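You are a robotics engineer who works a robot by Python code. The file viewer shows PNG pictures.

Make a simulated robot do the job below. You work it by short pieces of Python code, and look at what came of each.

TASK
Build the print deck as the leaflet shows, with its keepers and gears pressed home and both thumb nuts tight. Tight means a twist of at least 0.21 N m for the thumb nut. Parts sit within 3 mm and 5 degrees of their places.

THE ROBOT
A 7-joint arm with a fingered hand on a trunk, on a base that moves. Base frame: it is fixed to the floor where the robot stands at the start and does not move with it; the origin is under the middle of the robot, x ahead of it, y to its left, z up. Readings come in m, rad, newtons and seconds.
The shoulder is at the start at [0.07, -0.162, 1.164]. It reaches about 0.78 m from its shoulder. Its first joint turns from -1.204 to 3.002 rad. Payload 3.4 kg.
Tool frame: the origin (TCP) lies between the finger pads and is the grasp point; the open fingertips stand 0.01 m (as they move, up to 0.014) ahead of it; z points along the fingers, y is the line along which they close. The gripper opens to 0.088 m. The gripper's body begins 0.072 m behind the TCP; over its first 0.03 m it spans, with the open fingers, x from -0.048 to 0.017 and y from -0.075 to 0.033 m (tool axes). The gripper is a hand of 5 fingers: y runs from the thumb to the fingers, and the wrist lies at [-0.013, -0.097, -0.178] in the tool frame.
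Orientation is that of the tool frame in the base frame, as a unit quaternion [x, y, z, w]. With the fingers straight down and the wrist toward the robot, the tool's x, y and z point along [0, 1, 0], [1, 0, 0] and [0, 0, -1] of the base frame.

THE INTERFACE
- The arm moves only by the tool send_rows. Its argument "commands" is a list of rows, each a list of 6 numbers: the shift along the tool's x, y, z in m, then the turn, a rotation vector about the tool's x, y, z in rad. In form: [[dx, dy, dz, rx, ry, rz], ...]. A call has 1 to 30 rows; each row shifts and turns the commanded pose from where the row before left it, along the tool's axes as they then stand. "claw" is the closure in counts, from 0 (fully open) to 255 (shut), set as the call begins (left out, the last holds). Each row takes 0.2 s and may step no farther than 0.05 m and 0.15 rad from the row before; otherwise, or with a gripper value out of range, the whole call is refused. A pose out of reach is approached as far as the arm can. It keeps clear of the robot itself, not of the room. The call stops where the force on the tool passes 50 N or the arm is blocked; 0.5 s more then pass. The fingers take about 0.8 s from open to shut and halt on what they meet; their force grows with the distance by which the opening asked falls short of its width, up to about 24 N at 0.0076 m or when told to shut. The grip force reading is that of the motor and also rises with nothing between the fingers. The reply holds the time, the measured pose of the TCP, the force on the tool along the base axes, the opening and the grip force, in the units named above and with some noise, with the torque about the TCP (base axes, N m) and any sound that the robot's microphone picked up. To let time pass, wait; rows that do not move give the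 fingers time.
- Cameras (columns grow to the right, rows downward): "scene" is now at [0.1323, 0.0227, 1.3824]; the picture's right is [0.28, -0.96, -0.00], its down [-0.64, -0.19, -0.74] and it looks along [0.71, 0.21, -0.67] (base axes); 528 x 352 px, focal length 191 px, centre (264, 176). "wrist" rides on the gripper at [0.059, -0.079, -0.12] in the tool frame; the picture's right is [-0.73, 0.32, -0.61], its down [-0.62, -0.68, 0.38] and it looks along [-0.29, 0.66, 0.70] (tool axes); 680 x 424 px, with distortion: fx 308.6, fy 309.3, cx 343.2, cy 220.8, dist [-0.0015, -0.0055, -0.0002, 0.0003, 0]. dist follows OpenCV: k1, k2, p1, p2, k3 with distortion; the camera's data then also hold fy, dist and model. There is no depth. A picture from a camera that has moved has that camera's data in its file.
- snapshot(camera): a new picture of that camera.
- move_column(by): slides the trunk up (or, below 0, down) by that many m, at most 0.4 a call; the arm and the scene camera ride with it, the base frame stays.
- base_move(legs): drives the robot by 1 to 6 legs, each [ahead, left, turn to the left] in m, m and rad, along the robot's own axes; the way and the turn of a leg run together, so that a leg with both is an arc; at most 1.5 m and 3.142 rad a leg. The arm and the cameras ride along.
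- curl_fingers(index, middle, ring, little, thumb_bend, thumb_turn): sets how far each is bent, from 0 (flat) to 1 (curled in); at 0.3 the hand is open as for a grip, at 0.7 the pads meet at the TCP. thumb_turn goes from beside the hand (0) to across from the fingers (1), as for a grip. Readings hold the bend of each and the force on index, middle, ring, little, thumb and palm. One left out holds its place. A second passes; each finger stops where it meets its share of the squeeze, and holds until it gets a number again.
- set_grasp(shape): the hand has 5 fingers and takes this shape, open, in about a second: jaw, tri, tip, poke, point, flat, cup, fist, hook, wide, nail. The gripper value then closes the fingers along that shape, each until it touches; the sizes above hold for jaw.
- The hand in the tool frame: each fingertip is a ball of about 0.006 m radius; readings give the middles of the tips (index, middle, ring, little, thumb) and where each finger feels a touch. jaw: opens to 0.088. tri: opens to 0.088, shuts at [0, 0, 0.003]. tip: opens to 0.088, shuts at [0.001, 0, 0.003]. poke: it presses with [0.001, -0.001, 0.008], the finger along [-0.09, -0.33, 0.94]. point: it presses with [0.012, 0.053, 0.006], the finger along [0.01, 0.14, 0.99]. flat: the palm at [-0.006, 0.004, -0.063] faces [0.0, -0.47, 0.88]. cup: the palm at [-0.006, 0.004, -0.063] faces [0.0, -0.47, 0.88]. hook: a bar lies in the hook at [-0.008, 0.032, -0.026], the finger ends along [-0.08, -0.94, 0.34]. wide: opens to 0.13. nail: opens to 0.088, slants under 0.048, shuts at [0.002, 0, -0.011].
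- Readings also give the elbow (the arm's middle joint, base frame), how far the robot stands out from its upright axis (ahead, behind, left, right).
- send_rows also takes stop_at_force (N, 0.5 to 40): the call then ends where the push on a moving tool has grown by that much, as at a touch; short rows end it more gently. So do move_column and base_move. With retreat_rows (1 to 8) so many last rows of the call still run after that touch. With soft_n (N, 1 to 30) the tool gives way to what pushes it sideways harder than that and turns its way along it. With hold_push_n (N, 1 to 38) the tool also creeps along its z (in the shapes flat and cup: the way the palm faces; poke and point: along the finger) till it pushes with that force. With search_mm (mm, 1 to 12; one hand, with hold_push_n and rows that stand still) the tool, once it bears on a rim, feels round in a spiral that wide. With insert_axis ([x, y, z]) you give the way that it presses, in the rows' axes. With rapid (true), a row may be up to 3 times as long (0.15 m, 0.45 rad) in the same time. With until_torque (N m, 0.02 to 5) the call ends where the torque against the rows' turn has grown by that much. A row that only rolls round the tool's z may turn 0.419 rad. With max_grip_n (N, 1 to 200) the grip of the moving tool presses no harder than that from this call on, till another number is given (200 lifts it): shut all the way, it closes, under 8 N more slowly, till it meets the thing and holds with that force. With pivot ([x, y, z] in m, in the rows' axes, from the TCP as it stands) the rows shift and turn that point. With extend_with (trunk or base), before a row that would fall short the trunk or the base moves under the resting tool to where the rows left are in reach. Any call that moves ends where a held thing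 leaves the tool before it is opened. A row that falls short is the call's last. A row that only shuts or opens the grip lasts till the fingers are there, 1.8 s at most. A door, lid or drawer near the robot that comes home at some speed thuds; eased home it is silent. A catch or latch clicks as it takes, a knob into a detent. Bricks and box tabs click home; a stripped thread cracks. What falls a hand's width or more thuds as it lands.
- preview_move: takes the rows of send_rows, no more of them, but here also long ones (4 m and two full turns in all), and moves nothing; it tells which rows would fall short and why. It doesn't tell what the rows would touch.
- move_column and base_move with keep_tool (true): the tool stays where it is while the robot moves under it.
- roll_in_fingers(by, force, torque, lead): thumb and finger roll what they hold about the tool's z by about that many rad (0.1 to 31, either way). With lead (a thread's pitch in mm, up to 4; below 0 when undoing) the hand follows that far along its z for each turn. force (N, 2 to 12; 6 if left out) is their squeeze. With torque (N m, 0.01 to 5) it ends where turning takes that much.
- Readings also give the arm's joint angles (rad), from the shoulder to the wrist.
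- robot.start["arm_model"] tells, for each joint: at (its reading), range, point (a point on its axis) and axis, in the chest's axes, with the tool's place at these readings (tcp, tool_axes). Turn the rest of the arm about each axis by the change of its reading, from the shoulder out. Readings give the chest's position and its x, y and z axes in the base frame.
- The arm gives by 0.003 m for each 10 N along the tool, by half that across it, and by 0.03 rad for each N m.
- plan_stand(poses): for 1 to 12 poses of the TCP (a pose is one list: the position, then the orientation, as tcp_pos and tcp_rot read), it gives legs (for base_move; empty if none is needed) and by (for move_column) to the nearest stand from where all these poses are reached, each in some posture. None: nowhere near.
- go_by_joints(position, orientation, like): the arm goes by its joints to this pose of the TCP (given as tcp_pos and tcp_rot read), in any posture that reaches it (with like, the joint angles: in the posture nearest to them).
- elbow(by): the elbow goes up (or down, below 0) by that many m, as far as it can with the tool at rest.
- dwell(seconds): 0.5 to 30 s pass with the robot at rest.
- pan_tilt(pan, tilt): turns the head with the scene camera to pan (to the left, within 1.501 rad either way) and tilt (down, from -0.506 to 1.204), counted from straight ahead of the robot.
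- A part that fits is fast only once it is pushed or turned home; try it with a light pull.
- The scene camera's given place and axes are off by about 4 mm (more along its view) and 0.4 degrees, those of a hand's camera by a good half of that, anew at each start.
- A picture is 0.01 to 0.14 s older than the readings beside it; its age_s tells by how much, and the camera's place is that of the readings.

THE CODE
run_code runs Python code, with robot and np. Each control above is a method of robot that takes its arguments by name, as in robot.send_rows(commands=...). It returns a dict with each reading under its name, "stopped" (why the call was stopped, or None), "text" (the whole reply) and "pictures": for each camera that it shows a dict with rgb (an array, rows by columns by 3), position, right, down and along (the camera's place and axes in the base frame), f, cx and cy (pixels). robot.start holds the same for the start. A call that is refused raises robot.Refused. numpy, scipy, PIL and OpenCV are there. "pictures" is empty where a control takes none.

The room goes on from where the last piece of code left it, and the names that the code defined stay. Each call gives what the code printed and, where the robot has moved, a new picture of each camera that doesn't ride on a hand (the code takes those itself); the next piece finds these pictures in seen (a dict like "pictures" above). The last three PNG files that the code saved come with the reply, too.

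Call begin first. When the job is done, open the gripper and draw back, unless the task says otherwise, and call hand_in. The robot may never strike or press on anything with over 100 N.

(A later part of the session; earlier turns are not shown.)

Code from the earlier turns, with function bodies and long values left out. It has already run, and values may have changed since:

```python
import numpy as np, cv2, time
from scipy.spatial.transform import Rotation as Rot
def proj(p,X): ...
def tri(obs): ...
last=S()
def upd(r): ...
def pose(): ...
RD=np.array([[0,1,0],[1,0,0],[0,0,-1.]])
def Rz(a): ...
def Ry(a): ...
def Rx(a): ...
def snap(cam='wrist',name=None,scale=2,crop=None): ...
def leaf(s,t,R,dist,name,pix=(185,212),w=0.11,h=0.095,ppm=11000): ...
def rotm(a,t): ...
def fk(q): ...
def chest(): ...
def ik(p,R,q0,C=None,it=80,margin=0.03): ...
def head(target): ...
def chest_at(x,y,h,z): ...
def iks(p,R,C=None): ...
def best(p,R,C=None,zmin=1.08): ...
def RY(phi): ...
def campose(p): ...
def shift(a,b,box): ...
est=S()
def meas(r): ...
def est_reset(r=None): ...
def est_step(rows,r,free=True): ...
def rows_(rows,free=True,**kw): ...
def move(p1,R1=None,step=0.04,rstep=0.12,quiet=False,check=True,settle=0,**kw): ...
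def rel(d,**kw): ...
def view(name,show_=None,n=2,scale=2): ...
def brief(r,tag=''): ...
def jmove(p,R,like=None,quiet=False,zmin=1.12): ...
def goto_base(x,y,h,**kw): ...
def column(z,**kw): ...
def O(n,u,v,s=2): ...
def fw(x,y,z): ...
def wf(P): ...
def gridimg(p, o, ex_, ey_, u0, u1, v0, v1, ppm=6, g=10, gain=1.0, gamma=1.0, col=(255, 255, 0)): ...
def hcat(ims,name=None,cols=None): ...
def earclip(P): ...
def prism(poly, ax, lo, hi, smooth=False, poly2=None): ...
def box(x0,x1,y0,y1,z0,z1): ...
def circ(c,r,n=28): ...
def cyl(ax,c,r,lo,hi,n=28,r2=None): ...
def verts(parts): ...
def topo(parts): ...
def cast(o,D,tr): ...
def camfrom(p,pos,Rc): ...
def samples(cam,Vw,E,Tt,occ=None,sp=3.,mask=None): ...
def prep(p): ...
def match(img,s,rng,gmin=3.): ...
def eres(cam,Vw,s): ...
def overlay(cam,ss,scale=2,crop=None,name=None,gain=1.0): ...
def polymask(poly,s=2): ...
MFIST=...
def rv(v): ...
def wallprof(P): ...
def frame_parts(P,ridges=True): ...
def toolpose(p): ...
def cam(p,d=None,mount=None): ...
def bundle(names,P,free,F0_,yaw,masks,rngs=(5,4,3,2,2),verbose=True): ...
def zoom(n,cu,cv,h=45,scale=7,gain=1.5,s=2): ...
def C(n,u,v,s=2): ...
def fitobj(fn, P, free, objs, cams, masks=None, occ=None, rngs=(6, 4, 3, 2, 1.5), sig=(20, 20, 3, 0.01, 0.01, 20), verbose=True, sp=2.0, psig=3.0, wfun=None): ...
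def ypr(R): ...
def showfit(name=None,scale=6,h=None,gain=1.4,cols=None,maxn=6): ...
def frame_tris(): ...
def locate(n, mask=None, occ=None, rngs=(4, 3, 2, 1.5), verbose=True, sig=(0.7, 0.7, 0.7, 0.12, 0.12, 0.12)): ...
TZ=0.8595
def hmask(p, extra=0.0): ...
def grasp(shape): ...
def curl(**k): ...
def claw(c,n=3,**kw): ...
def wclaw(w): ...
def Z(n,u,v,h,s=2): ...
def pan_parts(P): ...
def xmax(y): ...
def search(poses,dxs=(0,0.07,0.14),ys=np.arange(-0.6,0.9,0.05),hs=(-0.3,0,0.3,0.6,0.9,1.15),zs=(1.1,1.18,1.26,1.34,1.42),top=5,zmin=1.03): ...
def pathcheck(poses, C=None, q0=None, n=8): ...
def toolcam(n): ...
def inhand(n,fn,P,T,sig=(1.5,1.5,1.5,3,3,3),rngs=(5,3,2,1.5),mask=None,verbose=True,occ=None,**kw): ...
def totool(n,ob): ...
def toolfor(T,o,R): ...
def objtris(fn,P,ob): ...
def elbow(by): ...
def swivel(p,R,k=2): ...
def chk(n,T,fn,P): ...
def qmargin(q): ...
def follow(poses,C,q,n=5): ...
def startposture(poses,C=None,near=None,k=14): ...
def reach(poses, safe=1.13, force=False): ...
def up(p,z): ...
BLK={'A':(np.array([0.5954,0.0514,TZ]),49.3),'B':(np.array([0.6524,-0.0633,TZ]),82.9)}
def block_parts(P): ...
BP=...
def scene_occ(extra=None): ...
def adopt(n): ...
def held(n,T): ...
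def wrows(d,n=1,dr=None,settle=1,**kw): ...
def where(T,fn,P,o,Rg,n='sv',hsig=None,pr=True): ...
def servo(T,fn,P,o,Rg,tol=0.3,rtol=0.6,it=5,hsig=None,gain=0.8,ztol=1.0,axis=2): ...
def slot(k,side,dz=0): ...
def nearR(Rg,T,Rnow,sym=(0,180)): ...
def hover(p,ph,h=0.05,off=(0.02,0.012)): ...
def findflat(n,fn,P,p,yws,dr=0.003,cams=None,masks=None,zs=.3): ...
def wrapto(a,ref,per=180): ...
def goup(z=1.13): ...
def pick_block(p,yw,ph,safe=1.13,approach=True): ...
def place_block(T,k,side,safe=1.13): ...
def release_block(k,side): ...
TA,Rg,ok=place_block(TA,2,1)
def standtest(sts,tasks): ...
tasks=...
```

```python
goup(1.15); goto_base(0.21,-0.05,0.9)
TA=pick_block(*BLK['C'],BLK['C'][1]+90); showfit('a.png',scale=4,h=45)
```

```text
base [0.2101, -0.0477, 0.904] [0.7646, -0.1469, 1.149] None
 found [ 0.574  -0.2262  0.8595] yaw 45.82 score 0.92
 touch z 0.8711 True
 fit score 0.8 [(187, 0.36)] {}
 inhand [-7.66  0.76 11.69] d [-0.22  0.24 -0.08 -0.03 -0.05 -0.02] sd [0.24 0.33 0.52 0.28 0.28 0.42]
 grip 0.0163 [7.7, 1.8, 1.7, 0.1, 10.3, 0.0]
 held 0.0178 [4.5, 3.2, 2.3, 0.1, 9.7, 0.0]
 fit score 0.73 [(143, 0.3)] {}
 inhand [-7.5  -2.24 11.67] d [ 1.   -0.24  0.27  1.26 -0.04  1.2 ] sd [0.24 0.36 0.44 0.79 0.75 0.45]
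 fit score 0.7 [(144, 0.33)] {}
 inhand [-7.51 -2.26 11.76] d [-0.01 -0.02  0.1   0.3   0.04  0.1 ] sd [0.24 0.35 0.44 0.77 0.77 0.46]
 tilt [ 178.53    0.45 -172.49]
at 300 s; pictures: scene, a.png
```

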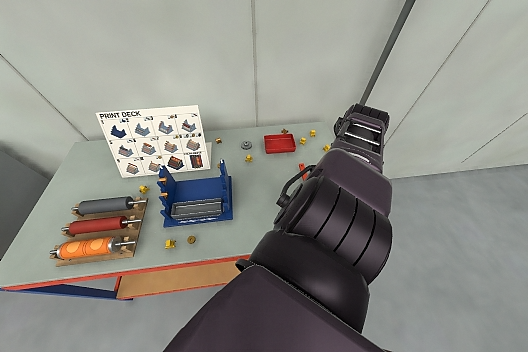

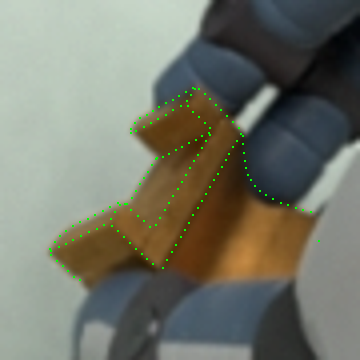

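```python
TA,Rg,ok=place_block(TA,3,-1)
```

```text
reach: straight -1 joint 0.6 [ 1.05  1.34 -1.33  1.52 -1.13  0.81  2.22]
   inhand score 0.69 d [ 0.11 -0.22  0.12  0.08 -0.52  0.77]
  off mm [-0.37 -1.34  1.44] deg [-0.12 -0.62 -0.67] | loc d [-0.7  -0.54 -0.62  0.04 -0.05 -0.02] F [0.8, -0.9, -0.4]
  off mm [-0.63 -0.07  0.35] deg [ 0.02  0.18 -0.17] | loc d [-1.06 -0.26 -0.25  0.04  0.02  0.01] F [-0.5, -0.2, -0.7]
  off mm [-0.65 -0.06 42.35] deg [ 0.01  0.17 -0.18] | loc d [-1.08 -0.24 -0.25  0.03  0.01  0.01] F [-0.5, -0.2, -0.7]
  off mm [-0.38  0.25  0.09] deg [ 0.09  0.22 -0.17] | loc d [-0.96 -0.04 -0.48  0.02 -0.05  0.  ] F [-0.1, 0.2, -0.3]
  off mm [-0.17  0.29 -0.73] deg [ 0.06  0.18 -0.15] | loc d [-0.41 -0.19  1.11  0.05  0.02  0.03] F [-0.3, 1.0, -1.0]
 fit score 0.88 [(117, 0.19)] {}
 seated [-0.21 -0.2  -0.15] [-0.23 -1.14 -0.28]
at 315 s; pictures: scene, a.png
```

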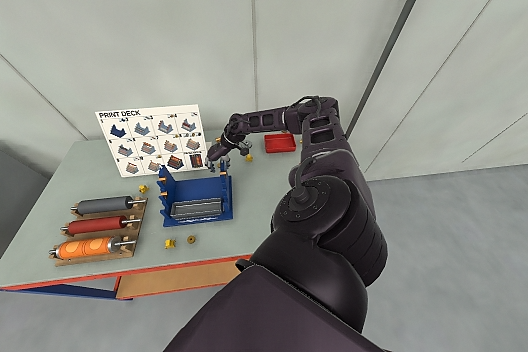

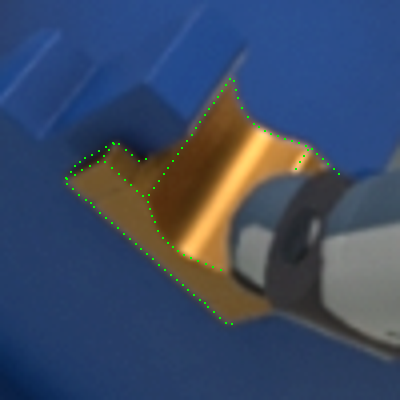

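```python
TA=pick_block(*BLK['D'],BLK['D'][1]+90)
t_=ypr(TA[1]); assert fitobj.score>0.62 and abs(abs(t_[0])-180)<4 and abs(t_[1])<4 and last.r['gripper_width']>0.0165
TA,Rg,ok=place_block(TA,2,-1)
```

```text
reach: straight 0.03 joint 0.45 [ 0.16  2.11 -1.65  1.84 -0.22  0.92  0.06]
 found [ 0.5691 -0.3047  0.8596] yaw 59.14 score 0.92
 touch z 0.8699 True
 fit score 0.81 [(176, 0.25)] {}
 inhand [-8.87  0.17 10.52] d [-0.4   0.66  0.07  0.02 -0.09 -0.15] sd [0.24 0.35 0.52 0.28 0.28 0.39]
 grip 0.017 [7.9, 1.9, 1.7, 0.0, 10.8, 0.1]
 held 0.0177 [4.8, 2.6, 1.7, 0.0, 9.1, 0.1]
 fit score 0.73 [(142, 0.43)] {}
 inhand [-8.55 -1.15 11.37] d [-0.05  0.85 -0.03  1.54 -0.82 -0.71] sd [0.25 0.36 0.45 0.82 0.82 0.53]
 fit score 0.74 [(142, 0.41)] {}
 inhand [-8.65 -1.1  11.45] d [-0.1   0.06  0.08  0.28 -0.44  0.06] sd [0.25 0.37 0.45 0.8  0.79 0.54]
 tilt [ 178.31    1.55 -174.84]
reach: straight -1 joint 0.54 [ 1.06  1.43 -1.39  1.77 -1.26  0.69  2.46]
   inhand score 0.66 d [ 0.39 -0.08  0.12  0.02  1.16  0.41]
  off mm [-1.89 -1.21  2.82] deg [-0.22  1.11 -0.32] | loc d [-0.64 -0.46  0.04  0.01 -0.04  0.  ] F [0.6, -0.4, -0.4]
  off mm [ 0.55  0.32 -0.12] deg [-0.35  0.18 -0.33] | loc d [-0.27  0.12  0.13  0.01 -0.01 -0.04] F [-0.3, 1.0, -1.0]
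  off mm [ 0.56  0.32 41.86] deg [-0.34  0.18 -0.33] | loc d [-0.26  0.11  0.11  0.01 -0.01 -0.04] F [-0.3, 1.0, -1.0]
  off mm [ 1.25 -0.08 -0.62] deg [-0.29  0.25 -0.35] | loc d [ 0.32 -0.29 -0.46  0.03  0.   -0.07] F [-0.3, 0.1, -0.5]
  off mm [ 0.67 -0.43  0.62] deg [-0.29  0.18 -0.34] | loc d [ 0.02 -0.35  0.24  0.01  0.01 -0.08] F [-0.1, -0.2, -1.3]
  off mm [ 0.08  0.4  -0.23] deg [-0.3   0.2  -0.34] | loc d [ 0.04 -0.24 -0.07  0.01 -0.03 -0.07] F [-0.4, -0.3, -1.0]
  off mm [ 0.11  0.32 -0.15] deg [-0.3   0.2  -0.35] | loc d [-0.02 -0.25 -0.1   0.   -0.02 -0.07] F [0.2, 0.2, -1.6]
  off mm [-0.61  0.44 -0.49] deg [-0.32  0.19 -0.33] | loc d [-0.24 -0.4  -0.36  0.03  0.02 -0.03] F [2.4, 3.2, -0.7]
 fit score 0.93 [(102, 0.21)] {}
 seated [-0.08 -0.18  0.02] [ 0.04 -1.01 -0.34]
at 348 s; pictures: scene, a.png
```

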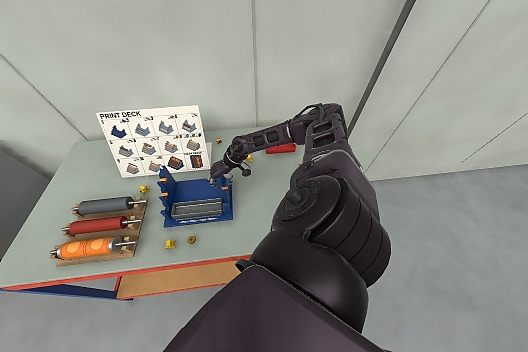

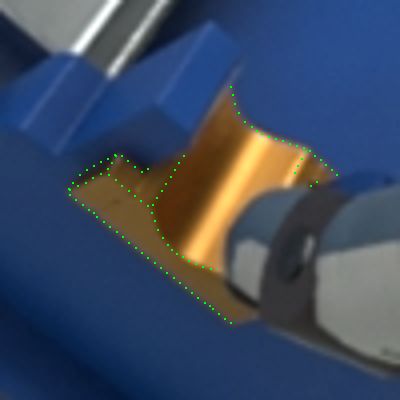

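```python
cs=[cam(n) for n in ('p1','p11','f2','f3','h_tip')]; ms=[hmask('p1'),hmask('p11'),MFIST,MFIST,hmask('h_tip')]
ob,sc=findflat(None,block_parts,BP,(1.1212,0.1535),np.arange(0,180,15),cams=cs,masks=ms,dr=0.002); BLK['E']=(ob[0],ypr(ob[1])[2]); showfit('a.png',scale=10,h=16,cols=5)
print('stand rear',Z('p1',687,143,0.002),Z('p3',904,312,0.002),'front',Z('p1',482,72,0.002),'support foot',Z('p1',657,66,0.003),Z('p3',890,248,0.003))
print('top corner',tri([C('p3',1300,17),C('p11',929,47),C('f5',1192,345)]))
print('table back',Z('p1',690,10,0),Z('p1',820,320,0))
goup(1.15); r=upd(robot.pan_tilt(pan=-0.9,tilt=1.2)); s=snap('scene','b.png',2)
```

```text
found [1.1193 0.1517 0.8596] yaw 22.35 score 0.76
stand rear [1.1181 0.1944 0.8615] [1.1182 0.2088 0.8615] front [0.928  0.1878 0.8615] support foot [1.1137 0.281  0.8625] [1.1079 0.2805 0.8625]
top corner (array([1.0764, 0.1914, 1.1247]), array([0.4, 0.6, 1. ]))
table back [1.2072 0.4084 0.8595] [1.2208 0.0261 0.8595]
at 350 s; pictures: scene, a.png, b.png
```

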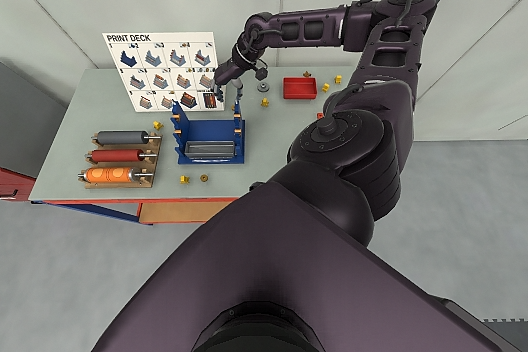

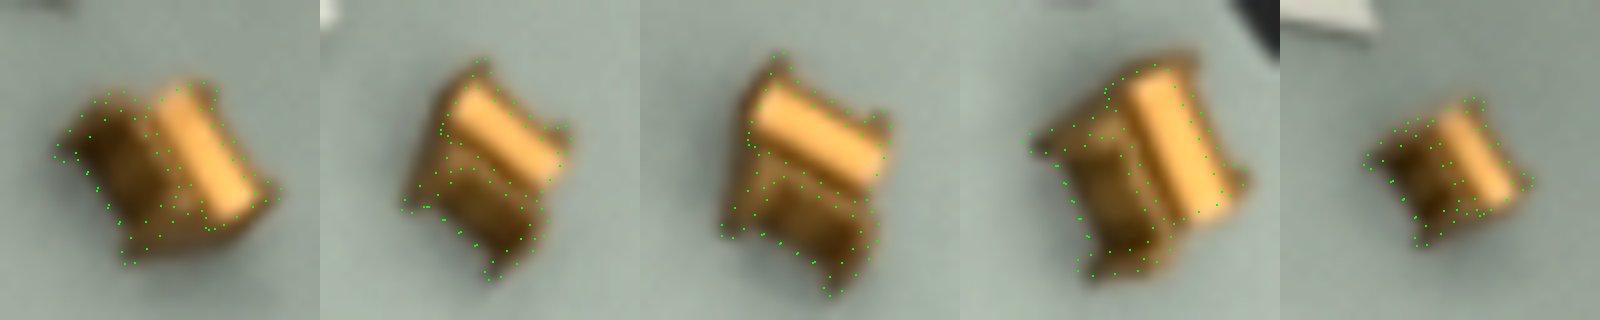

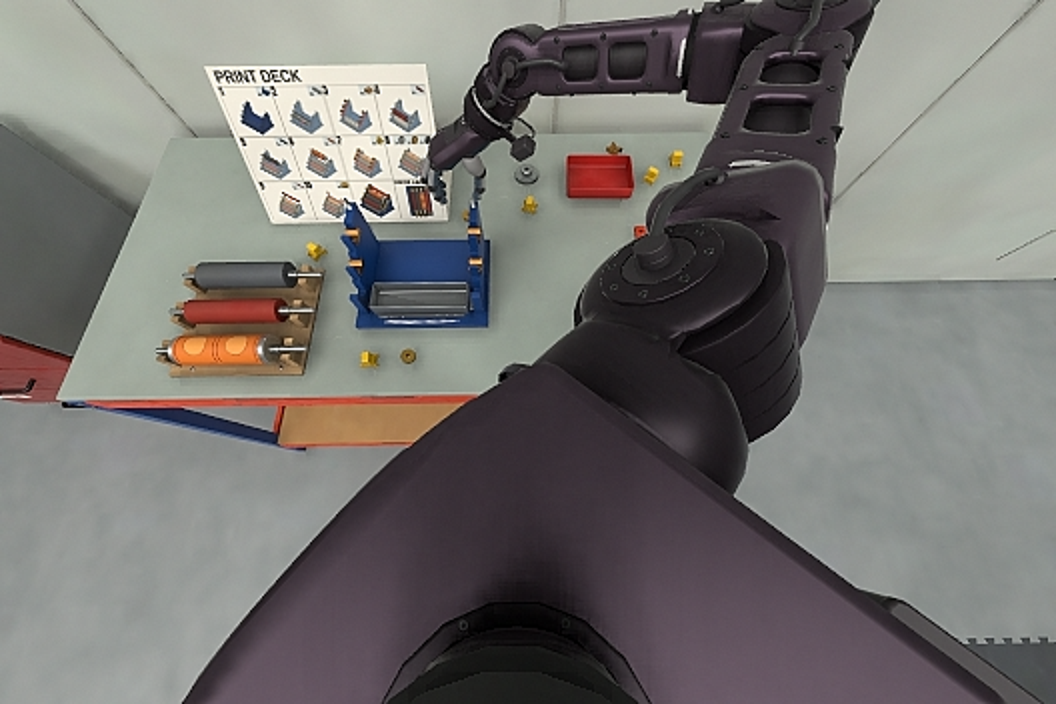

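```python
src21=r'''
from scipy.spatial import cKDTree
def surf(tr,d=0.005):
    out=[]
    for a,b,c in tr:
        n=int(max(np.linalg.norm(b-a),np.linalg.norm(c-a),np.linalg.norm(c-b))/d)+1
        u,v=np.meshgrid(np.linspace(0,1,n+1),np.linspace(0,1,n+1)); k=u+v<=1.0001
        out.append(a+u[k,None]*(b-a)+v[k,None]*(c-a))
    P=np.vstack(out); return np.unique((P/0.002).round(),axis=0)*0.002
def quad(a,b,c,d): a,b,c,d=map(np.array,(a,b,c,d)); return np.array([[a,b,c],[a,c,d]])
OBST={}
OBST['frame']=cKDTree(surf(frame_tris()))
OBST['leaf']=cKDTree(surf(np.concatenate([quad((0.908,0.604,.861),(0.927,0.186,.861),(1.0764,0.1914,1.1247),(1.058,0.61,1.1247)),quad((0.908,0.604,.862),(0.927,0.186,.862),(1.119,0.194,.862),(1.10,0.61,.862))])))
HANDS=[((0.059,-0.079,-0.12),0.024),((0.045,-0.09,-0.145),0.02),((-0.013,-0.064,-0.134),0.045),((-0.013,-0.03,-0.095),0.036),((-0.002,0.008,-0.072),0.02),((-0.03,0.008,-0.072),0.02),((0.0,-0.035,-0.06),0.02)]
def clear(q,C=None,names=None):
    c,CR=C or chest(); P,R,pts,_=fk(q); pts=pts@CR.T+c; P=CR@P+c; R=CR@R
    sp=[(pts[1]+(pts[3]-pts[1])*s,0.065,'upper') for s in np.linspace(0,1,6)]+[(pts[3]+(pts[5]-pts[3])*s,0.048,'fore') for s in np.linspace(0,1,9)]+[(P+R@np.array(a),r,'cam' if i<2 else 'hand') for i,(a,r) in enumerate(HANDS)]
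    X=np.array([s[0] for s in sp]); rr=np.array([s[1] for s in sp]); out={}
    for k,t in OBST.items():
        d=t.query(X)[0]-rr; out[k]=(round(float(d.min()),3),sp[d.argmin()][2])
    d=np.where(X[:,0]+rr>0.49,X[:,2]-rr-TZ,9); out['table']=(round(float(d.min()),3),sp[d.argmin()][2])
    d=1.27-X[:,0]-rr; out['wall']=(round(float(d.min()),3),sp[d.argmin()][2])
    return out
'''
open('h21.py','w').write(src21); exec(src21)
r=grasp('point'); print(r['fingertips'],r['bend']); PT=np.array(r['fingertips'][0])
def RP(ph,th,roll=0): return Rz(ph)@Ry(-th)@Rx(roll)@RD
def tippose(x,R): return np.array(x)-R@PT,R
tipE=np.array([1.1193,0.1517,TZ+0.0135]); res=[]
for ph in (15,22,30,37):
  for th in (15,20,25,30):
    for roll in (-10,0,10):
      for y in (-0.1,-0.03,0.04):
        for z in (1.05,1.12):
            C_=chest_at(xmax(y)+0.003,y,1.16,z); q,el,m=iks(*tippose(tipE,RP(ph,th,roll)),C_)
            for i in np.where((m>0.2)&(q[:,2]<1)&(el[:,2]>1.02))[0][::6]:
                cl=clear(q[i],C_); res.append((min(v[0] for v in cl.values()),round(float(q[i,3]),2),ph,th,roll,y,z,q[i].round(2),cl))
res.sort(key=lambda a:-min(a[0],0.03)-0.05*min(a[1],0.8))
for a in res[:8]: print(a)
```

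```text
[[0.0119, 0.0551, -0.0006], [-0.0072, -0.0056, -0.0459], [-0.0219, -0.0084, -0.047], [-0.0314, -0.0091, -0.0517], [0.0153, 0.0281, -0.0217]] [0.26, 0.98, 0.96, 0.96, 0.98, 0.58]
(0.024, 0.79, 15, 15, 10, 0.04, 1.05, array([ 1.88,  1.48, -2.23,  0.79,  1.85, -0.42,  0.2 ]), {'frame': (0.024, 'fore'), 'leaf': (0.035, 'cam'), 'table': (0.026, 'hand'), 'wall': (0.176, 'hand')})
(0.026, 0.74, 15, 15, 10, -0.03, 1.05, array([ 1.85,  1.3 , -2.35,  0.74,  1.86, -0.37,  0.4 ]), {'frame': (0.03, 'fore'), 'leaf': (0.035, 'cam'), 'table': (0.026, 'hand'), 'wall': (0.176, 'hand')})
(0.026, 0.74, 15, 15, 10, -0.03, 1.05, array([ 1.28,  1.34, -1.39,  0.74, -1.71,  0.54, -2.71]), {'frame': (0.032, 'fore'), 'leaf': (0.035, 'cam'), 'table': (0.026, 'hand'), 'wall': (0.176, 'hand')})
(0.025, 0.74, 15, 15, 10, -0.03, 1.05, array([ 1.16,  1.34, -1.18,  0.74,  1.36, -0.58,  0.42]), {'frame': (0.032, 'fore'), 'leaf': (0.035, 'cam'), 'table': (0.025, 'hand'), 'wall': (0.176, 'hand')})
(0.026, 0.72, 22, 15, 0, -0.03, 1.05, array([ 1.22,  1.32, -1.24,  0.72,  1.29, -0.62,  0.29]), {'frame': (0.026, 'fore'), 'leaf': (0.034, 'cam'), 'table': (0.028, 'hand'), 'wall': (0.174, 'hand')})
(0.021, 0.83, 30, 20, -10, -0.03, 1.05, array([ 1.85,  1.33, -2.32,  0.83,  1.34, -0.33,  0.51]), {'frame': (0.024, 'fore'), 'leaf': (0.039, 'cam'), 'table': (0.021, 'hand'), 'wall': (0.177, 'hand')})
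(0.021, 0.83, 30, 20, -10, -0.03, 1.05, array([ 1.73,  1.35, -2.13,  0.83, -1.85,  0.36, -2.66]), {'frame': (0.025, 'fore'), 'leaf': (0.039, 'cam'), 'table': (0.021, 'hand'), 'wall': (0.177, 'hand')})
(0.02, 0.83, 22, 20, 0, -0.03, 1.05, array([ 1.85,  1.33, -2.33,  0.83,  1.44, -0.32,  0.61]), {'frame': (0.026, 'fore'), 'leaf': (0.036, 'cam'), 'table': (0.02, 'hand'), 'wall': (0.179, 'hand')})
at 352 s; pictures: scene
```

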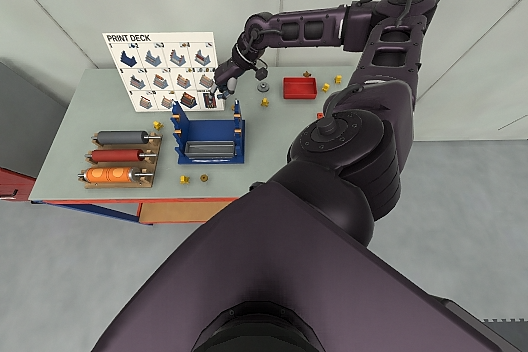

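```python
def pathclear(poses,C=None,q=None):
    C=C or chest(); q=np.array(last.r['joint angles'] if q is None else q); worst={}; mm=9
    for (p0,R0),(p1,R1) in zip(poses[:-1],poses[1:]):
        w=Rot.from_matrix(R1@R0.T).as_rotvec()
        for s in np.linspace(0,1,7)[1:]:
            q,e=ik(np.array(p0)*(1-s)+np.array(p1)*s,rv(w*s)@R0,q,C); mm=min(mm,qmargin(q) if e<1e-3 else -1)
            for k,v in clear(q,C).items():
                if k not in worst or v[0]<worst[k][0]: worst[k]=v
    return round(float(mm),2),worst,q.round(2)
move([0.70,-0.10,1.16],RY(70),quiet=True)
goto_base(0.226,-0.03,1.16)
head([1.0,0.1,0.87])
P1=(np.array([0.90,-0.02,1.14]),RP(22,12)); q,el,m=iks(*P1); i=np.argmin(np.abs(q-[1.0,1.3,-1.2,1.2,1.0,-0.6,0.4]).sum(1)); print(q[i],m[i])
jmove(*P1,like=q[i])
column(1.30); column(1.16,keep_tool=True); print(last.r['joint angles'],last.r['elbow'],clear(last.r['joint angles']))
```

```text
base [0.2304, -0.0326, 1.158] [0.7099, 0.037, 1.1598] None
[ 1.7062  2.0679 -2.0802  1.8005  0.6072 -0.5892  1.0979] 0.4854602594103503
jmove t=359.9 p=[0.8992, -0.0194, 1.1397] F=[-1.0, -0.5, -0.4] T=[-0.01, -0.01, 0.0] w=0.0806 ff=[0.0, 0.0, 0.1, 0.1, 0.0, 0.0] stop=None
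   q [1.353, 2.046, -1.836, 1.847, 0.595, -0.529, 1.278] want [ 1.71  2.07 -2.08  1.8   0.61 -0.59  1.1 ]
column [0.2311, -0.0352, 1.3029] [0.8997, -0.0203, 1.0436] None
column [0.2314, -0.0344, 1.1594] [0.8996, -0.0208, 1.0437] None
[1.075, 2.192, -1.265, 1.899, 1.189, -0.688, 0.852] [0.5953, -0.2647, 1.2401] {'frame': (0.128, 'hand'), 'leaf': (0.244, 'hand'), 'table': (0.217, 'hand'), 'wall': (0.346, 'hand')}
at 364 s; pictures: scene
```

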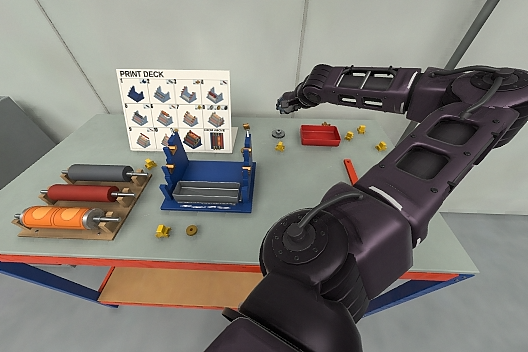

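```python
column(1.07)
RE=RP(22,15); Hh=tippose(tipE+[-0.035,-0.035,0.045],RE); H2=tippose(tipE+[0,0,0.02],RE); G=tippose(tipE,RE); End=tippose([1.01,0.075,tipE[2]],RP(35,3))
print(pathclear([(est.p,est.R),Hh,H2,G])); print(pathclear([(est.p,est.R),Hh,H2,G,End]))
move(*Hh,step=0.025,settle=1); print(last.r['elbow'],clear(last.r['joint angles'])); view('E1','a.png')
ob,sc=findflat('E1',block_parts,BP,BLK['E'][0],[22.35])
```

```text
column [0.2302, -0.0356, 1.0699] [0.8995, -0.0187, 0.9548] None
(0.33, {'frame': (0.009, 'cam'), 'leaf': (0.033, 'cam'), 'table': (0.028, 'hand'), 'wall': (0.174, 'hand')}, array([ 1.09,  1.28, -1.07,  0.68,  1.24, -0.6 ,  0.28]))
(0.33, {'frame': (0.009, 'cam'), 'leaf': (0.033, 'cam'), 'table': (0.028, 'hand'), 'wall': (0.174, 'hand')}, array([ 0.89,  1.78, -1.2 ,  1.31,  1.68, -0.63,  0.14]))
 t=368.0 p=[1.0404, 0.0843, 0.9017] F=[-0.1, 0.5, 0.5] T=[-0.01, -0.01, 0.01] w=0.0806 ff=[0.0, 0.0, 0.1, 0.1, 0.1, 0.1] stop=None
   err mm [ 0.8 -1.5 -1.5] deg [-0.64  0.13  0.13] q [1.026, 1.567, -1.098, 1.129, 1.166, -0.679, 0.552]
[0.7004, -0.1299, 1.0675] {'frame': (0.035, 'cam'), 'leaf': (0.094, 'cam'), 'table': (0.072, 'hand'), 'wall': (0.21, 'hand')}
 found [1.1205 0.1525 0.8595] yaw 22.02 score 0.96
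at 368 s; pictures: scene, a.png
```

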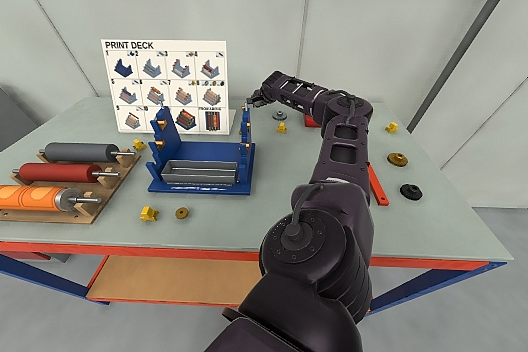

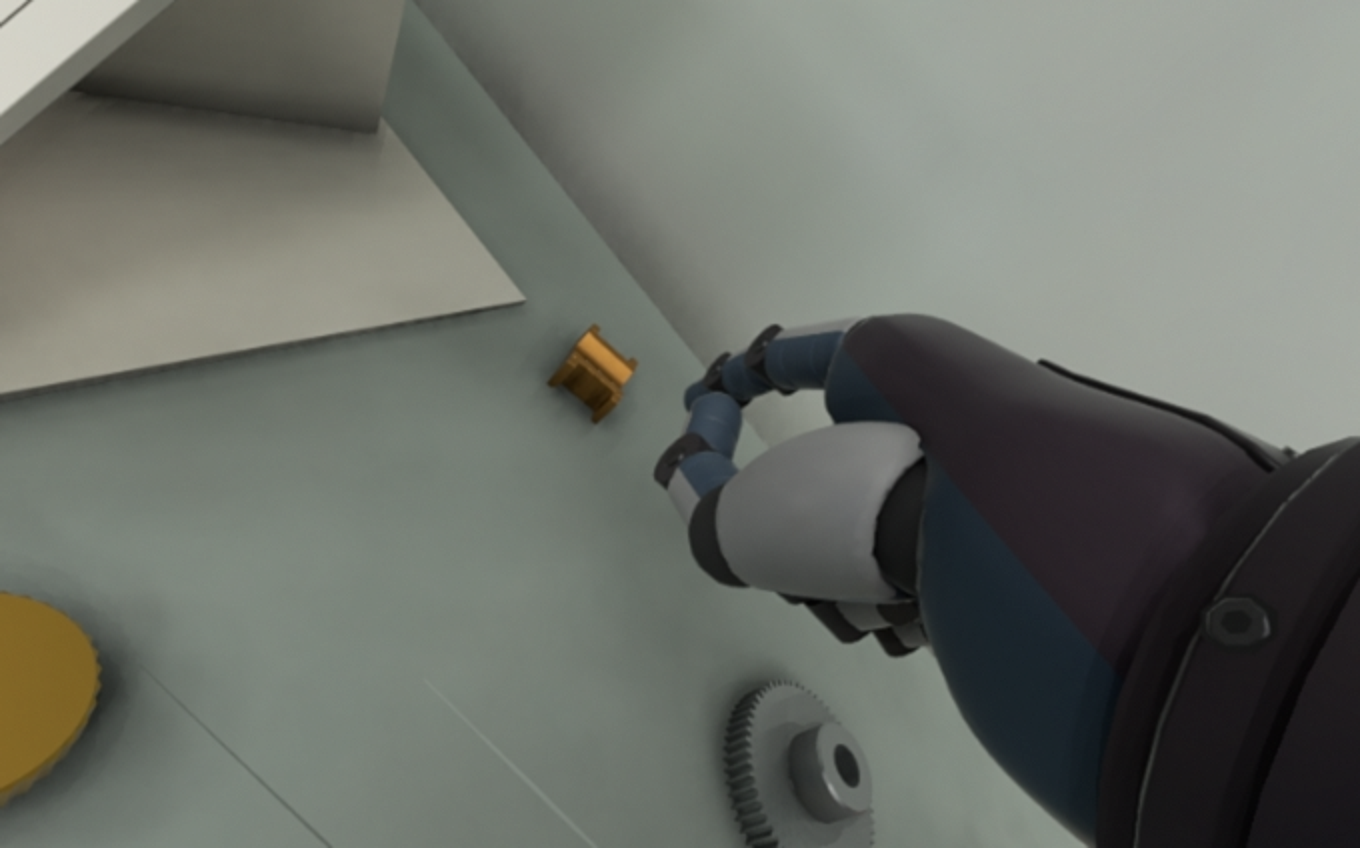

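```python
tipE=np.array([1.1205,0.1525,TZ+0.0135]); H2=tippose(tipE+[0,0,0.018],RE); G=tippose(tipE-[0,0,0.004],RE)
print(pathclear([(est.p,est.R),H2,G,End]))
move(*H2,step=0.015,settle=1)
r=move(*G,step=0.003,stop_at_force=2.5); print('tip',pose()[0]+pose()[1]@PT); view('E2'); zoom('E2',690,410,60,5).save('a.png')
```

```text
(0.31, {'frame': (0.024, 'fore'), 'leaf': (0.031, 'cam'), 'table': (0.024, 'hand'), 'wall': (0.173, 'hand')}, array([ 0.86,  1.78, -1.18,  1.31,  1.69, -0.62,  0.14]))
 t=370.1 p=[1.0747, 0.1207, 0.8769] F=[0.3, 0.0, -0.5] T=[0.03, -0.04, -0.01] w=0.0806 ff=[0.0, 0.0, 0.0, 0.0, 0.1, 0.0] stop=None
   err mm [-1.1 -0.9  0.7] deg [-0.06 -0.07 -0.22] q [1.108, 1.311, -1.042, 0.745, 1.189, -0.653, 0.312]
 t=372.4 p=[1.0773, 0.1214, 0.8592] F=[0.6, 1.1, 1.4] T=[0.07, -0.05, -0.03] w=0.0 ff=[1.3, 0.1, 0.1, 0.1, 0.0, 0.1] stop=stopped in row 8: the force on the tool changed by as much as was asked; the commanded pose now lies on the row's line, as far along as the tool got
   > touch: [[0.0108, 0.0514, 0.0032], -, -, -, -]
   > stopped in row 8: the force on the tool changed by as much as was asked; the commanded pose now lies on the row's line, as far along as the tool got
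   err mm [ 1.5 -0.2  5. ] deg [ 0.26 -0.18  0.07] q [1.07, 1.285, -1.033, 0.696, 1.222, -0.602, 0.281]
tip [1.122  0.1523 0.8743]
at 372 s; pictures: scene, a.png
```

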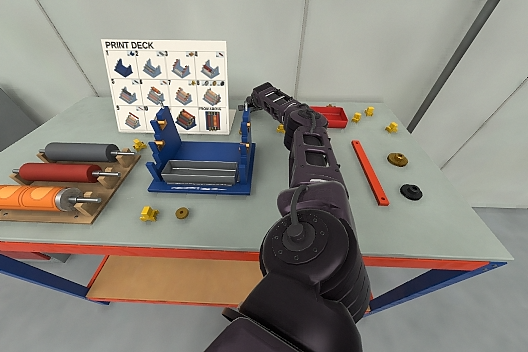

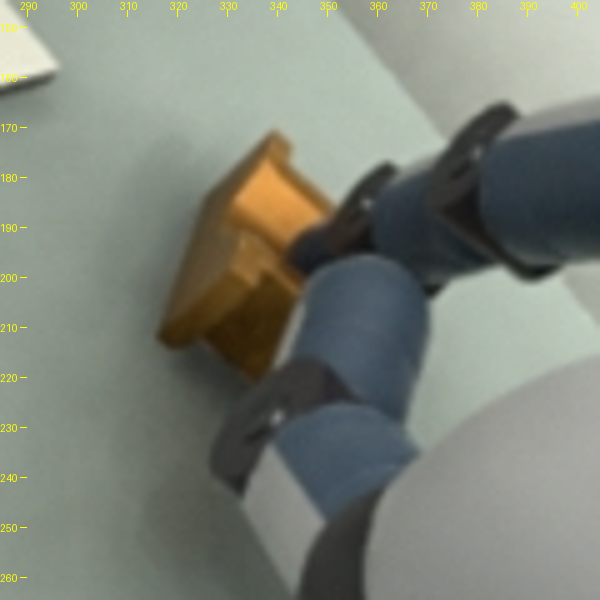

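```python
zt=0.8738
Mid=tippose([1.065,0.116,zt],RP(28,9))
r=move(*Mid,step=0.005,rstep=0.02,hold_push_n=2); print('tip',pose()[0]+pose()[1]@PT,clear(last.r['joint angles'])); view('E3'); i1=zoom('E3',690,410,60,4)
if r['finger forces'][0]>0.5:
    End=tippose([1.005,0.078,zt],RP(35,3))
    r=move(*End,step=0.005,rstep=0.02,hold_push_n=2); print('tip',pose()[0]+pose()[1]@PT,clear(last.r['joint angles'])); view('E3')
hcat([i1,zoom('E3',690,410,60,4)],'a.png')
```

```text
t=375.7 p=[1.0241, 0.08, 0.8641] F=[0.6, 2.0, 9.6] T=[0.33, -0.37, -0.01] w=0.0806 ff=[12.9, 0.0, 0.1, 0.0, 0.0, 0.1] stop=None
   > touch: [[0.011, 0.0531, 0.0022], -, -, -, -]
   err mm [ 1.5  0.  -0.5] deg [ 0.82 -0.83 -0.12] q [0.885, 1.567, -1.075, 1.094, 1.407, -0.602, 0.344]
tip [1.0664 0.1158 0.8744] {'frame': (0.03, 'cam'), 'leaf': (0.099, 'cam'), 'table': (0.038, 'hand'), 'wall': (0.217, 'hand')}
 t=379.4 p=[0.9671, 0.0377, 0.8708] F=[0.6, 1.2, 6.3] T=[0.26, -0.22, -0.02] w=0.0806 ff=[9.0, 0.0, 0.1, 0.0, 0.0, 0.0] stop=None
   > touch: [[0.0109, 0.0542, 0.0041], -, -, -, -]
   err mm [0.3 1.  0.5] deg [-0.11  0.84 -0.02] q [0.848, 1.792, -1.164, 1.342, 1.679, -0.632, 0.171]
tip [1.0054 0.079  0.8736] {'frame': (0.032, 'cam'), 'leaf': (0.13, 'hand'), 'table': (0.049, 'hand'), 'wall': (0.264, 'hand')}
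at 380 s; pictures: scene, a.png
```

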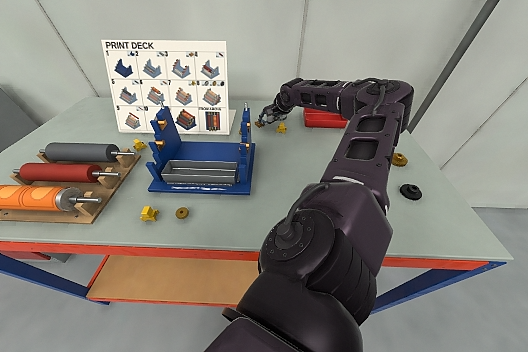

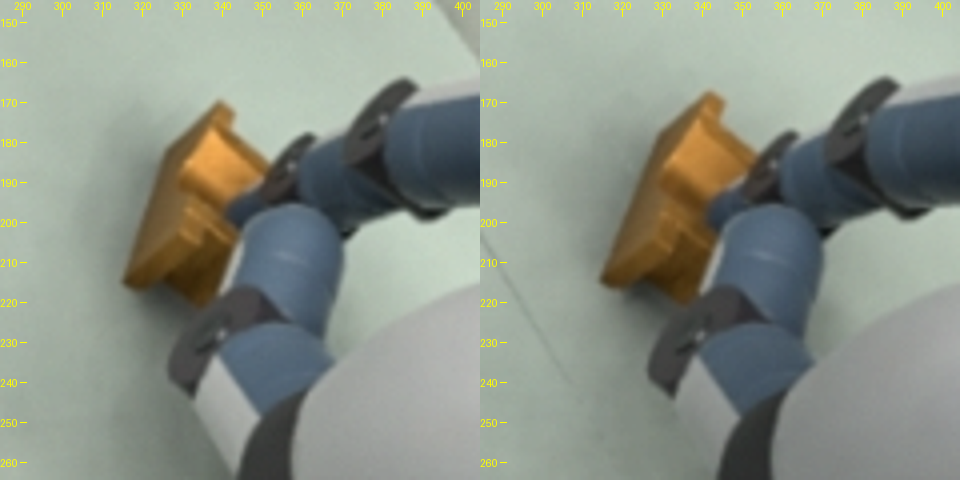

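```python
wrows([0,0,45],n=3)
grasp('tip'); claw(wclaw(0.046))
pE=np.array([1.005,0.079,TZ]); H=hover(pE,35,h=0.045,off=(0.015,0.008))
print(pathclear([(est.p,est.R),H,(up(pE,0.871),RY(35))]))
move(*H,step=0.02,settle=1); view('E4','a.png')
ob,sc=findflat('E4',block_parts,BP,pE,[35,28,42,20])
```

```text
(0.42, {'frame': (0.029, 'cam'), 'leaf': (0.091, 'hand'), 'table': (0.051, 'hand'), 'wall': (0.219, 'hand')}, array([ 0.88,  1.5 , -0.88,  0.98,  1.52, -0.9 ,  0.02]))
 t=385.2 p=[1.007, 0.0626, 0.9017] F=[0.5, -0.2, -0.1] T=[-0.01, -0.01, 0.01] w=0.0451 ff=[0.0, 0.0, 0.0, 0.0, 0.0, 0.1] stop=None
   err mm [-0.1  0.5 -2.8] deg [-0.67 -0.04  0.08] q [0.932, 1.539, -0.84, 0.986, 1.501, -0.997, -0.016]
 found [1.0046 0.0783 0.8595] yaw 26.05 score 0.38
at 385 s; pictures: scene, a.png
```

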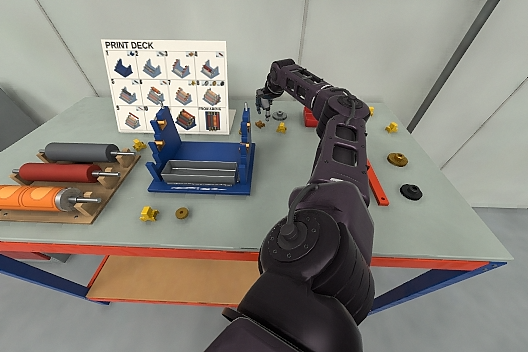

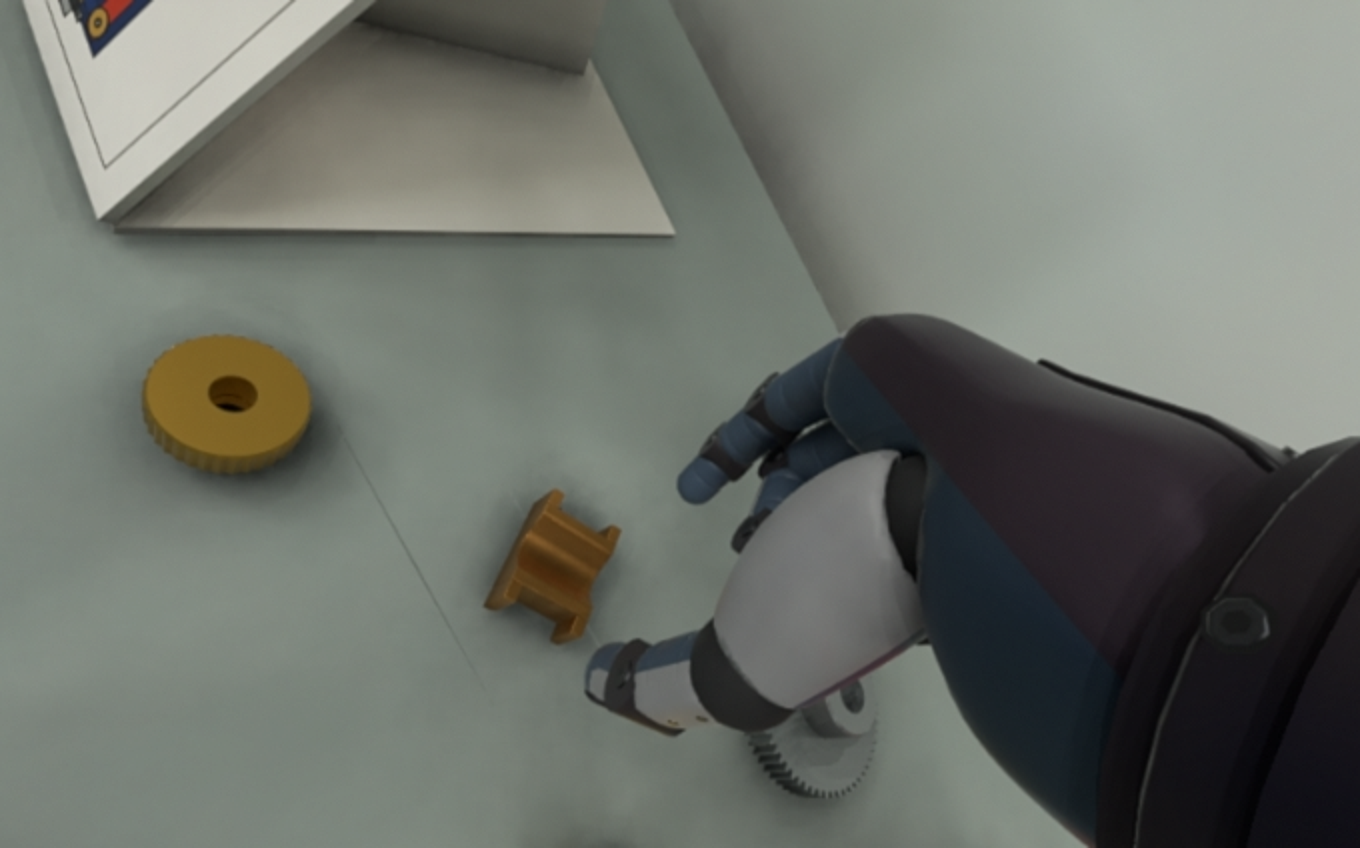

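```python
ob,sc=findflat('E4',block_parts,BP,Z('E4',555,566,0.008),[35,42,49,28,56])
assert sc>0.75
ph=ypr(ob[1])[2]; R=RY(ph)
move(up(ob[0],TZ+0.026),R,step=0.015,settle=1,quiet=True); view('k2'); T=inhand('k2',block_parts,BP,totool('k2',ob),sig=(1.5,1.5,.7,.3,.3,1))
wrows(est.R@np.array([T[0][0]*1000,T[0][1]*1000,0]))
r=rows_([[0,0,0.003,0,0,0]]*6,stop_at_force=2.5); print(r['tcp_pos'],r['stopped'])
wrows([0,0,1.0]); r=claw(255,4,max_grip_n=7); brief(r)
r=wrows([0,0,40],n=4); brief(r); view('k3'); zoom('k3',650,560,55,5).save('a.png')
```

```text
found [0.9984 0.0738 0.8595] yaw 41.33 score 0.81
 fit score 0.73 [(244, 0.3)] {}
 inhand [ 0.8   1.22 25.05] d [ 0.56  1.03 -0.11 -0.01  0.06  0.08] sd [0.19 0.29 0.44 0.29 0.28 0.29]
[0.9992, 0.0757, 0.8713] stopped in row 6: the force on the tool changed by as much as was asked; the commanded pose now lies on the row's line, as far along as the tool got
 t=391.1 p=[0.9986, 0.0751, 0.8718] F=[-1.2, 0.4, -0.3] T=[0.01, 0.0, 0.01] w=0.0187 ff=[6.5, 0.0, 0.0, 0.1, 6.5, 0.1] stop=None
   > mean force: [-0.15, -0.09, 0.19]
   > touch: [[0.0011, 0.0119, 0.0031], -, -, -, [0.0, -0.0111, 0.0028]]
 t=392.3 p=[0.9996, 0.0752, 0.9106] F=[-0.5, 0.8, -0.6] T=[-0.02, -0.04, 0.01] w=0.0185 ff=[6.5, 0.0, 0.0, 0.0, 6.5, 0.1] stop=None
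   > touch: [[0.0004, 0.0111, 0.0027], -, -, -, [-0.0002, -0.0131, 0.0032]]
at 392 s; pictures: scene, a.png
```

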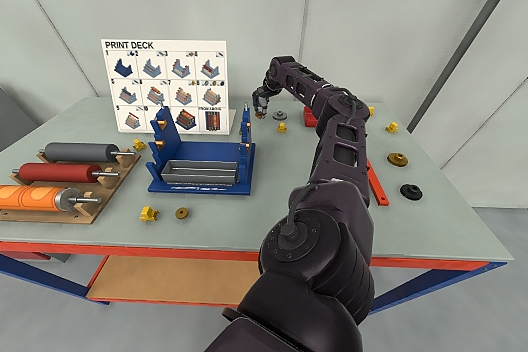

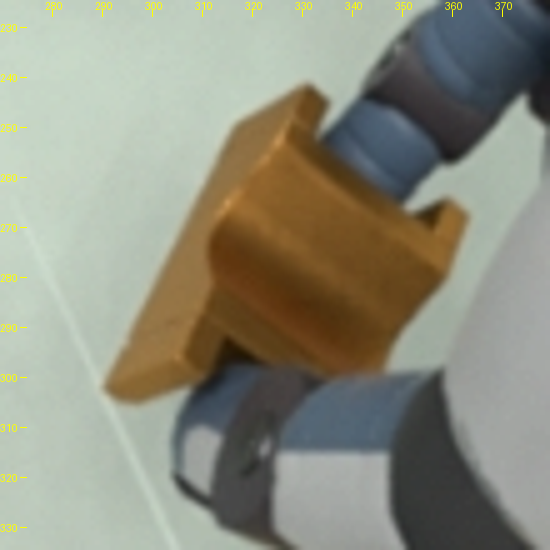

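```python
move([0.985,-0.02,0.96],RY(41),step=0.02,quiet=True)
column(1.2); column(1.36,keep_tool=True)
pE=np.array([0.80,-0.09,TZ]); ps_=[(est.p,est.R),(up(pE,0.96),RY(25)),(up(pE,0.871),RY(25))]
print(pathclear(ps_))
move(up(pE,0.96),RY(25),step=0.03); move(up(pE,0.885),RY(25),step=0.02,quiet=True)
r=rows_([[0,0,0.003,0,0,0]]*6,stop_at_force=2.5); brief(r)
```

```text
column [0.2312, -0.0345, 1.1965] [0.9839, -0.02, 1.0889] None
column [0.2325, -0.0365, 1.364] [0.9835, -0.0205, 1.0887] None
(0.41, {'frame': (0.136, 'cam'), 'leaf': (0.224, 'hand'), 'table': (0.052, 'hand'), 'wall': (0.272, 'hand')}, array([ 0.12,  1.49, -1.61,  1.52,  2.41,  0.61, -0.13]))
 t=400.5 p=[0.8974, -0.0577, 1.0264] F=[-0.6, 0.3, 0.9] T=[0.01, -0.04, 0.0] w=0.005 ff=[0.0, 0.1, 0.0, 0.1, 0.1, 0.0] stop=stopped in row 6: the held thing left the tool; the commanded pose is now the measured one
   > heard: thud
   > stopped in row 6: the held thing left the tool; the commanded pose is now the measured one
   err mm [97.4 32.3 66.4] deg [0.06 0.1  8.18] q [0.627, 1.855, -1.646, 1.525, 2.173, 0.017, -0.133]
Traceback (most recent call last):
  File "code78", line 6, in <module>
    move(up(pE,0.96),RY(25),step=0.03); move(up(pE,0.885),RY(25),step=0.02,quiet=True)
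    ~~~~^^^^^^^^^^^^^^^^^^^^^^^^^^^^^^
RuntimeError: stopped
at 401 s; pictures: scene
```

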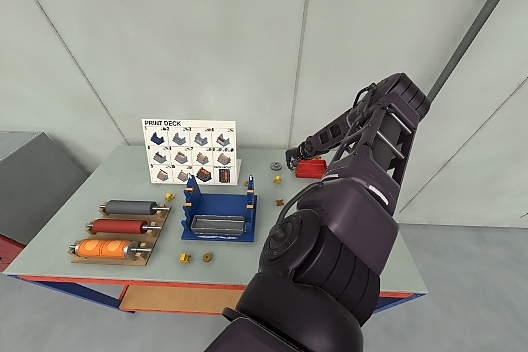

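```python
grasp('jaw')
view('L1','a.png'); s=snap('scene','b.png',4,(130,110,430,310))
```

```text
at 403 s; pictures: scene, a.png, b.png
```

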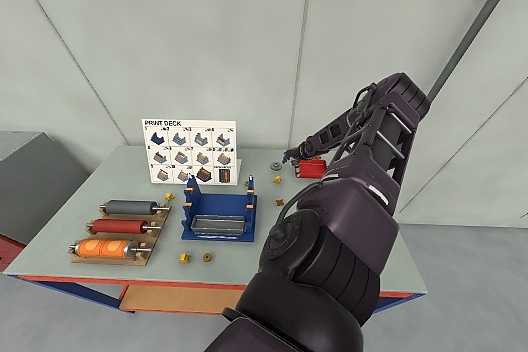

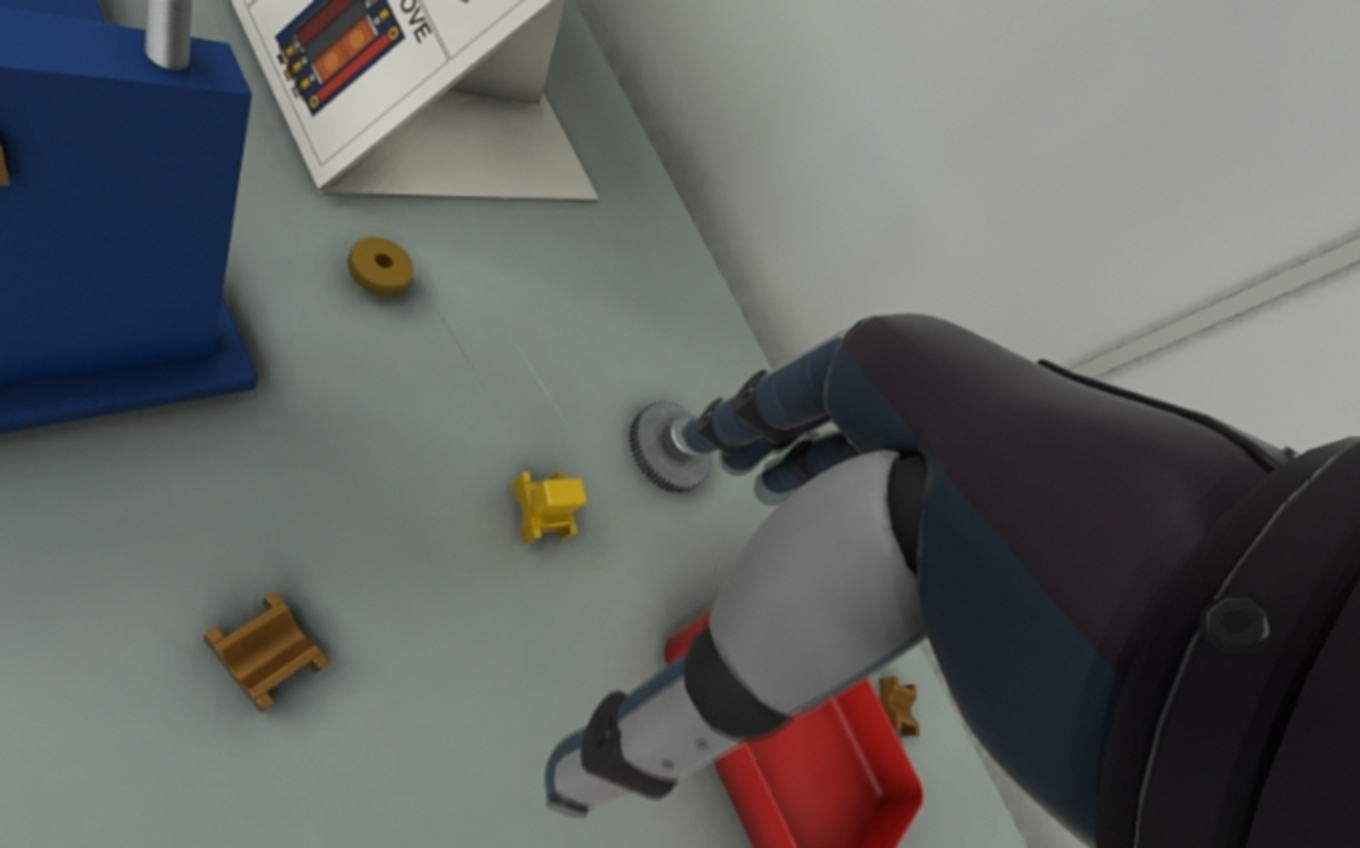

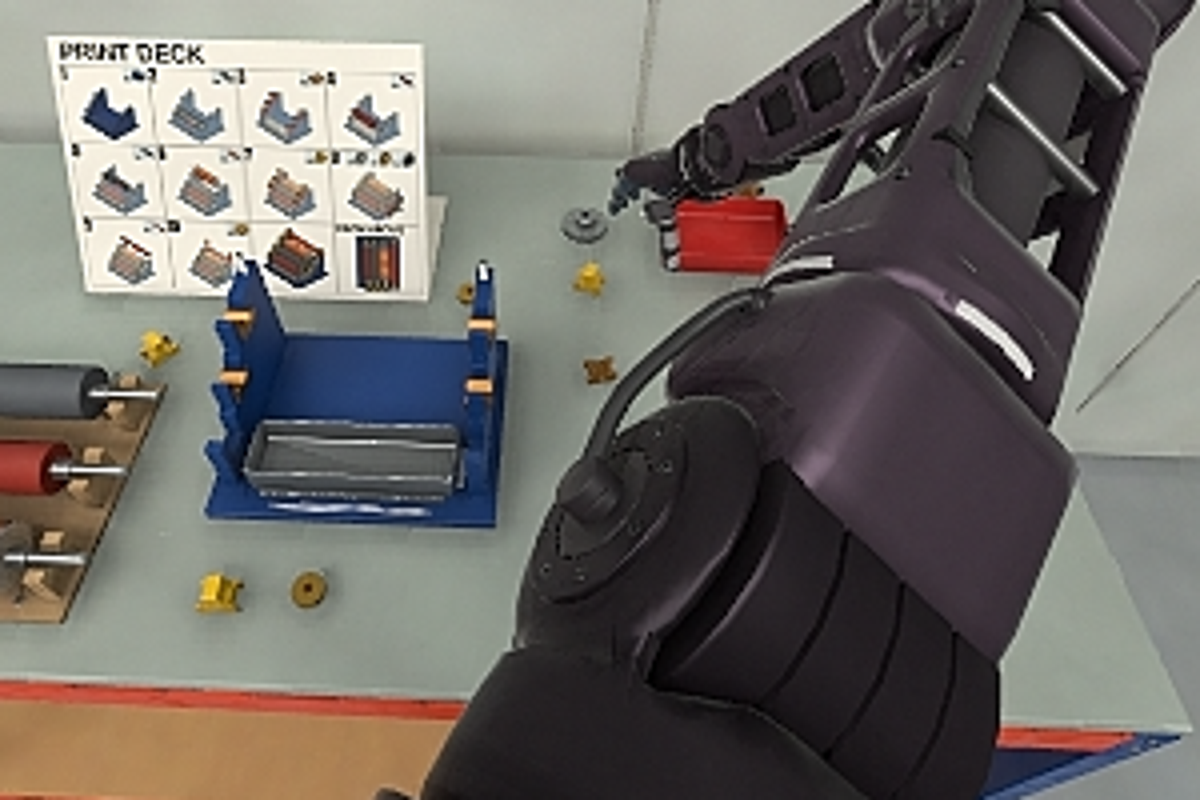

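```python
c=locate('L1',hmask('L1'),occ=scene_occ())
ob,sc=findflat('L1',block_parts,BP,Z('L1',267,650,0.009),[110,100,120,90,130]); BLK['E']=(ob[0],ypr(ob[1])[2])
ob,sc=findflat('L1',block_parts,BP,Z('L1',900,707,0.007),np.arange(0,180,15),dr=0.002); BLK['F']=(ob[0],ypr(ob[1])[2])
tasks=[(up(BLK['E'][0],0.87),RY(wrapto(BLK['E'][1]+90,10)))]+[(slot(1,1,11),RY(97)),(slot(1,-1,11),RY(97))]
standtest([(0.23,-0.03,1.16,1.36),(0.21,0.15,0.9,1.36),(0.21,0.1,0.9,1.36),(0.21,0.15,0.6,1.36),(0.21,0.2,0.9,1.42),(0.21,0.25,0.6,1.36)],tasks)
```

```text
locate L1 [-0.72  0.86  0.44 -0.    0.01  0.02] n 320 med 0.34
 found [ 0.8376 -0.0246  0.8595] yaw 103.49 score 0.95
Traceback (most recent call last):
  File "code80", line 4, in <module>
    ob,sc=findflat('L1',block_parts,BP,Z('L1',900,707,0.007),np.arange(0,180,15),dr=0.002); BLK['F']=(ob[0],ypr(ob[1])[2])
          ~~~~~~~~^^^^^^^^^^^^^^^^^^^^^^^^^^^^^^^^^^^^^^^^^^^^^^^^^^^^^^^^^^^^^^^^^^^^^^^^
ValueError: max() iterable argument is empty
at 403 s; pictures: none, as the robot has not moved
```

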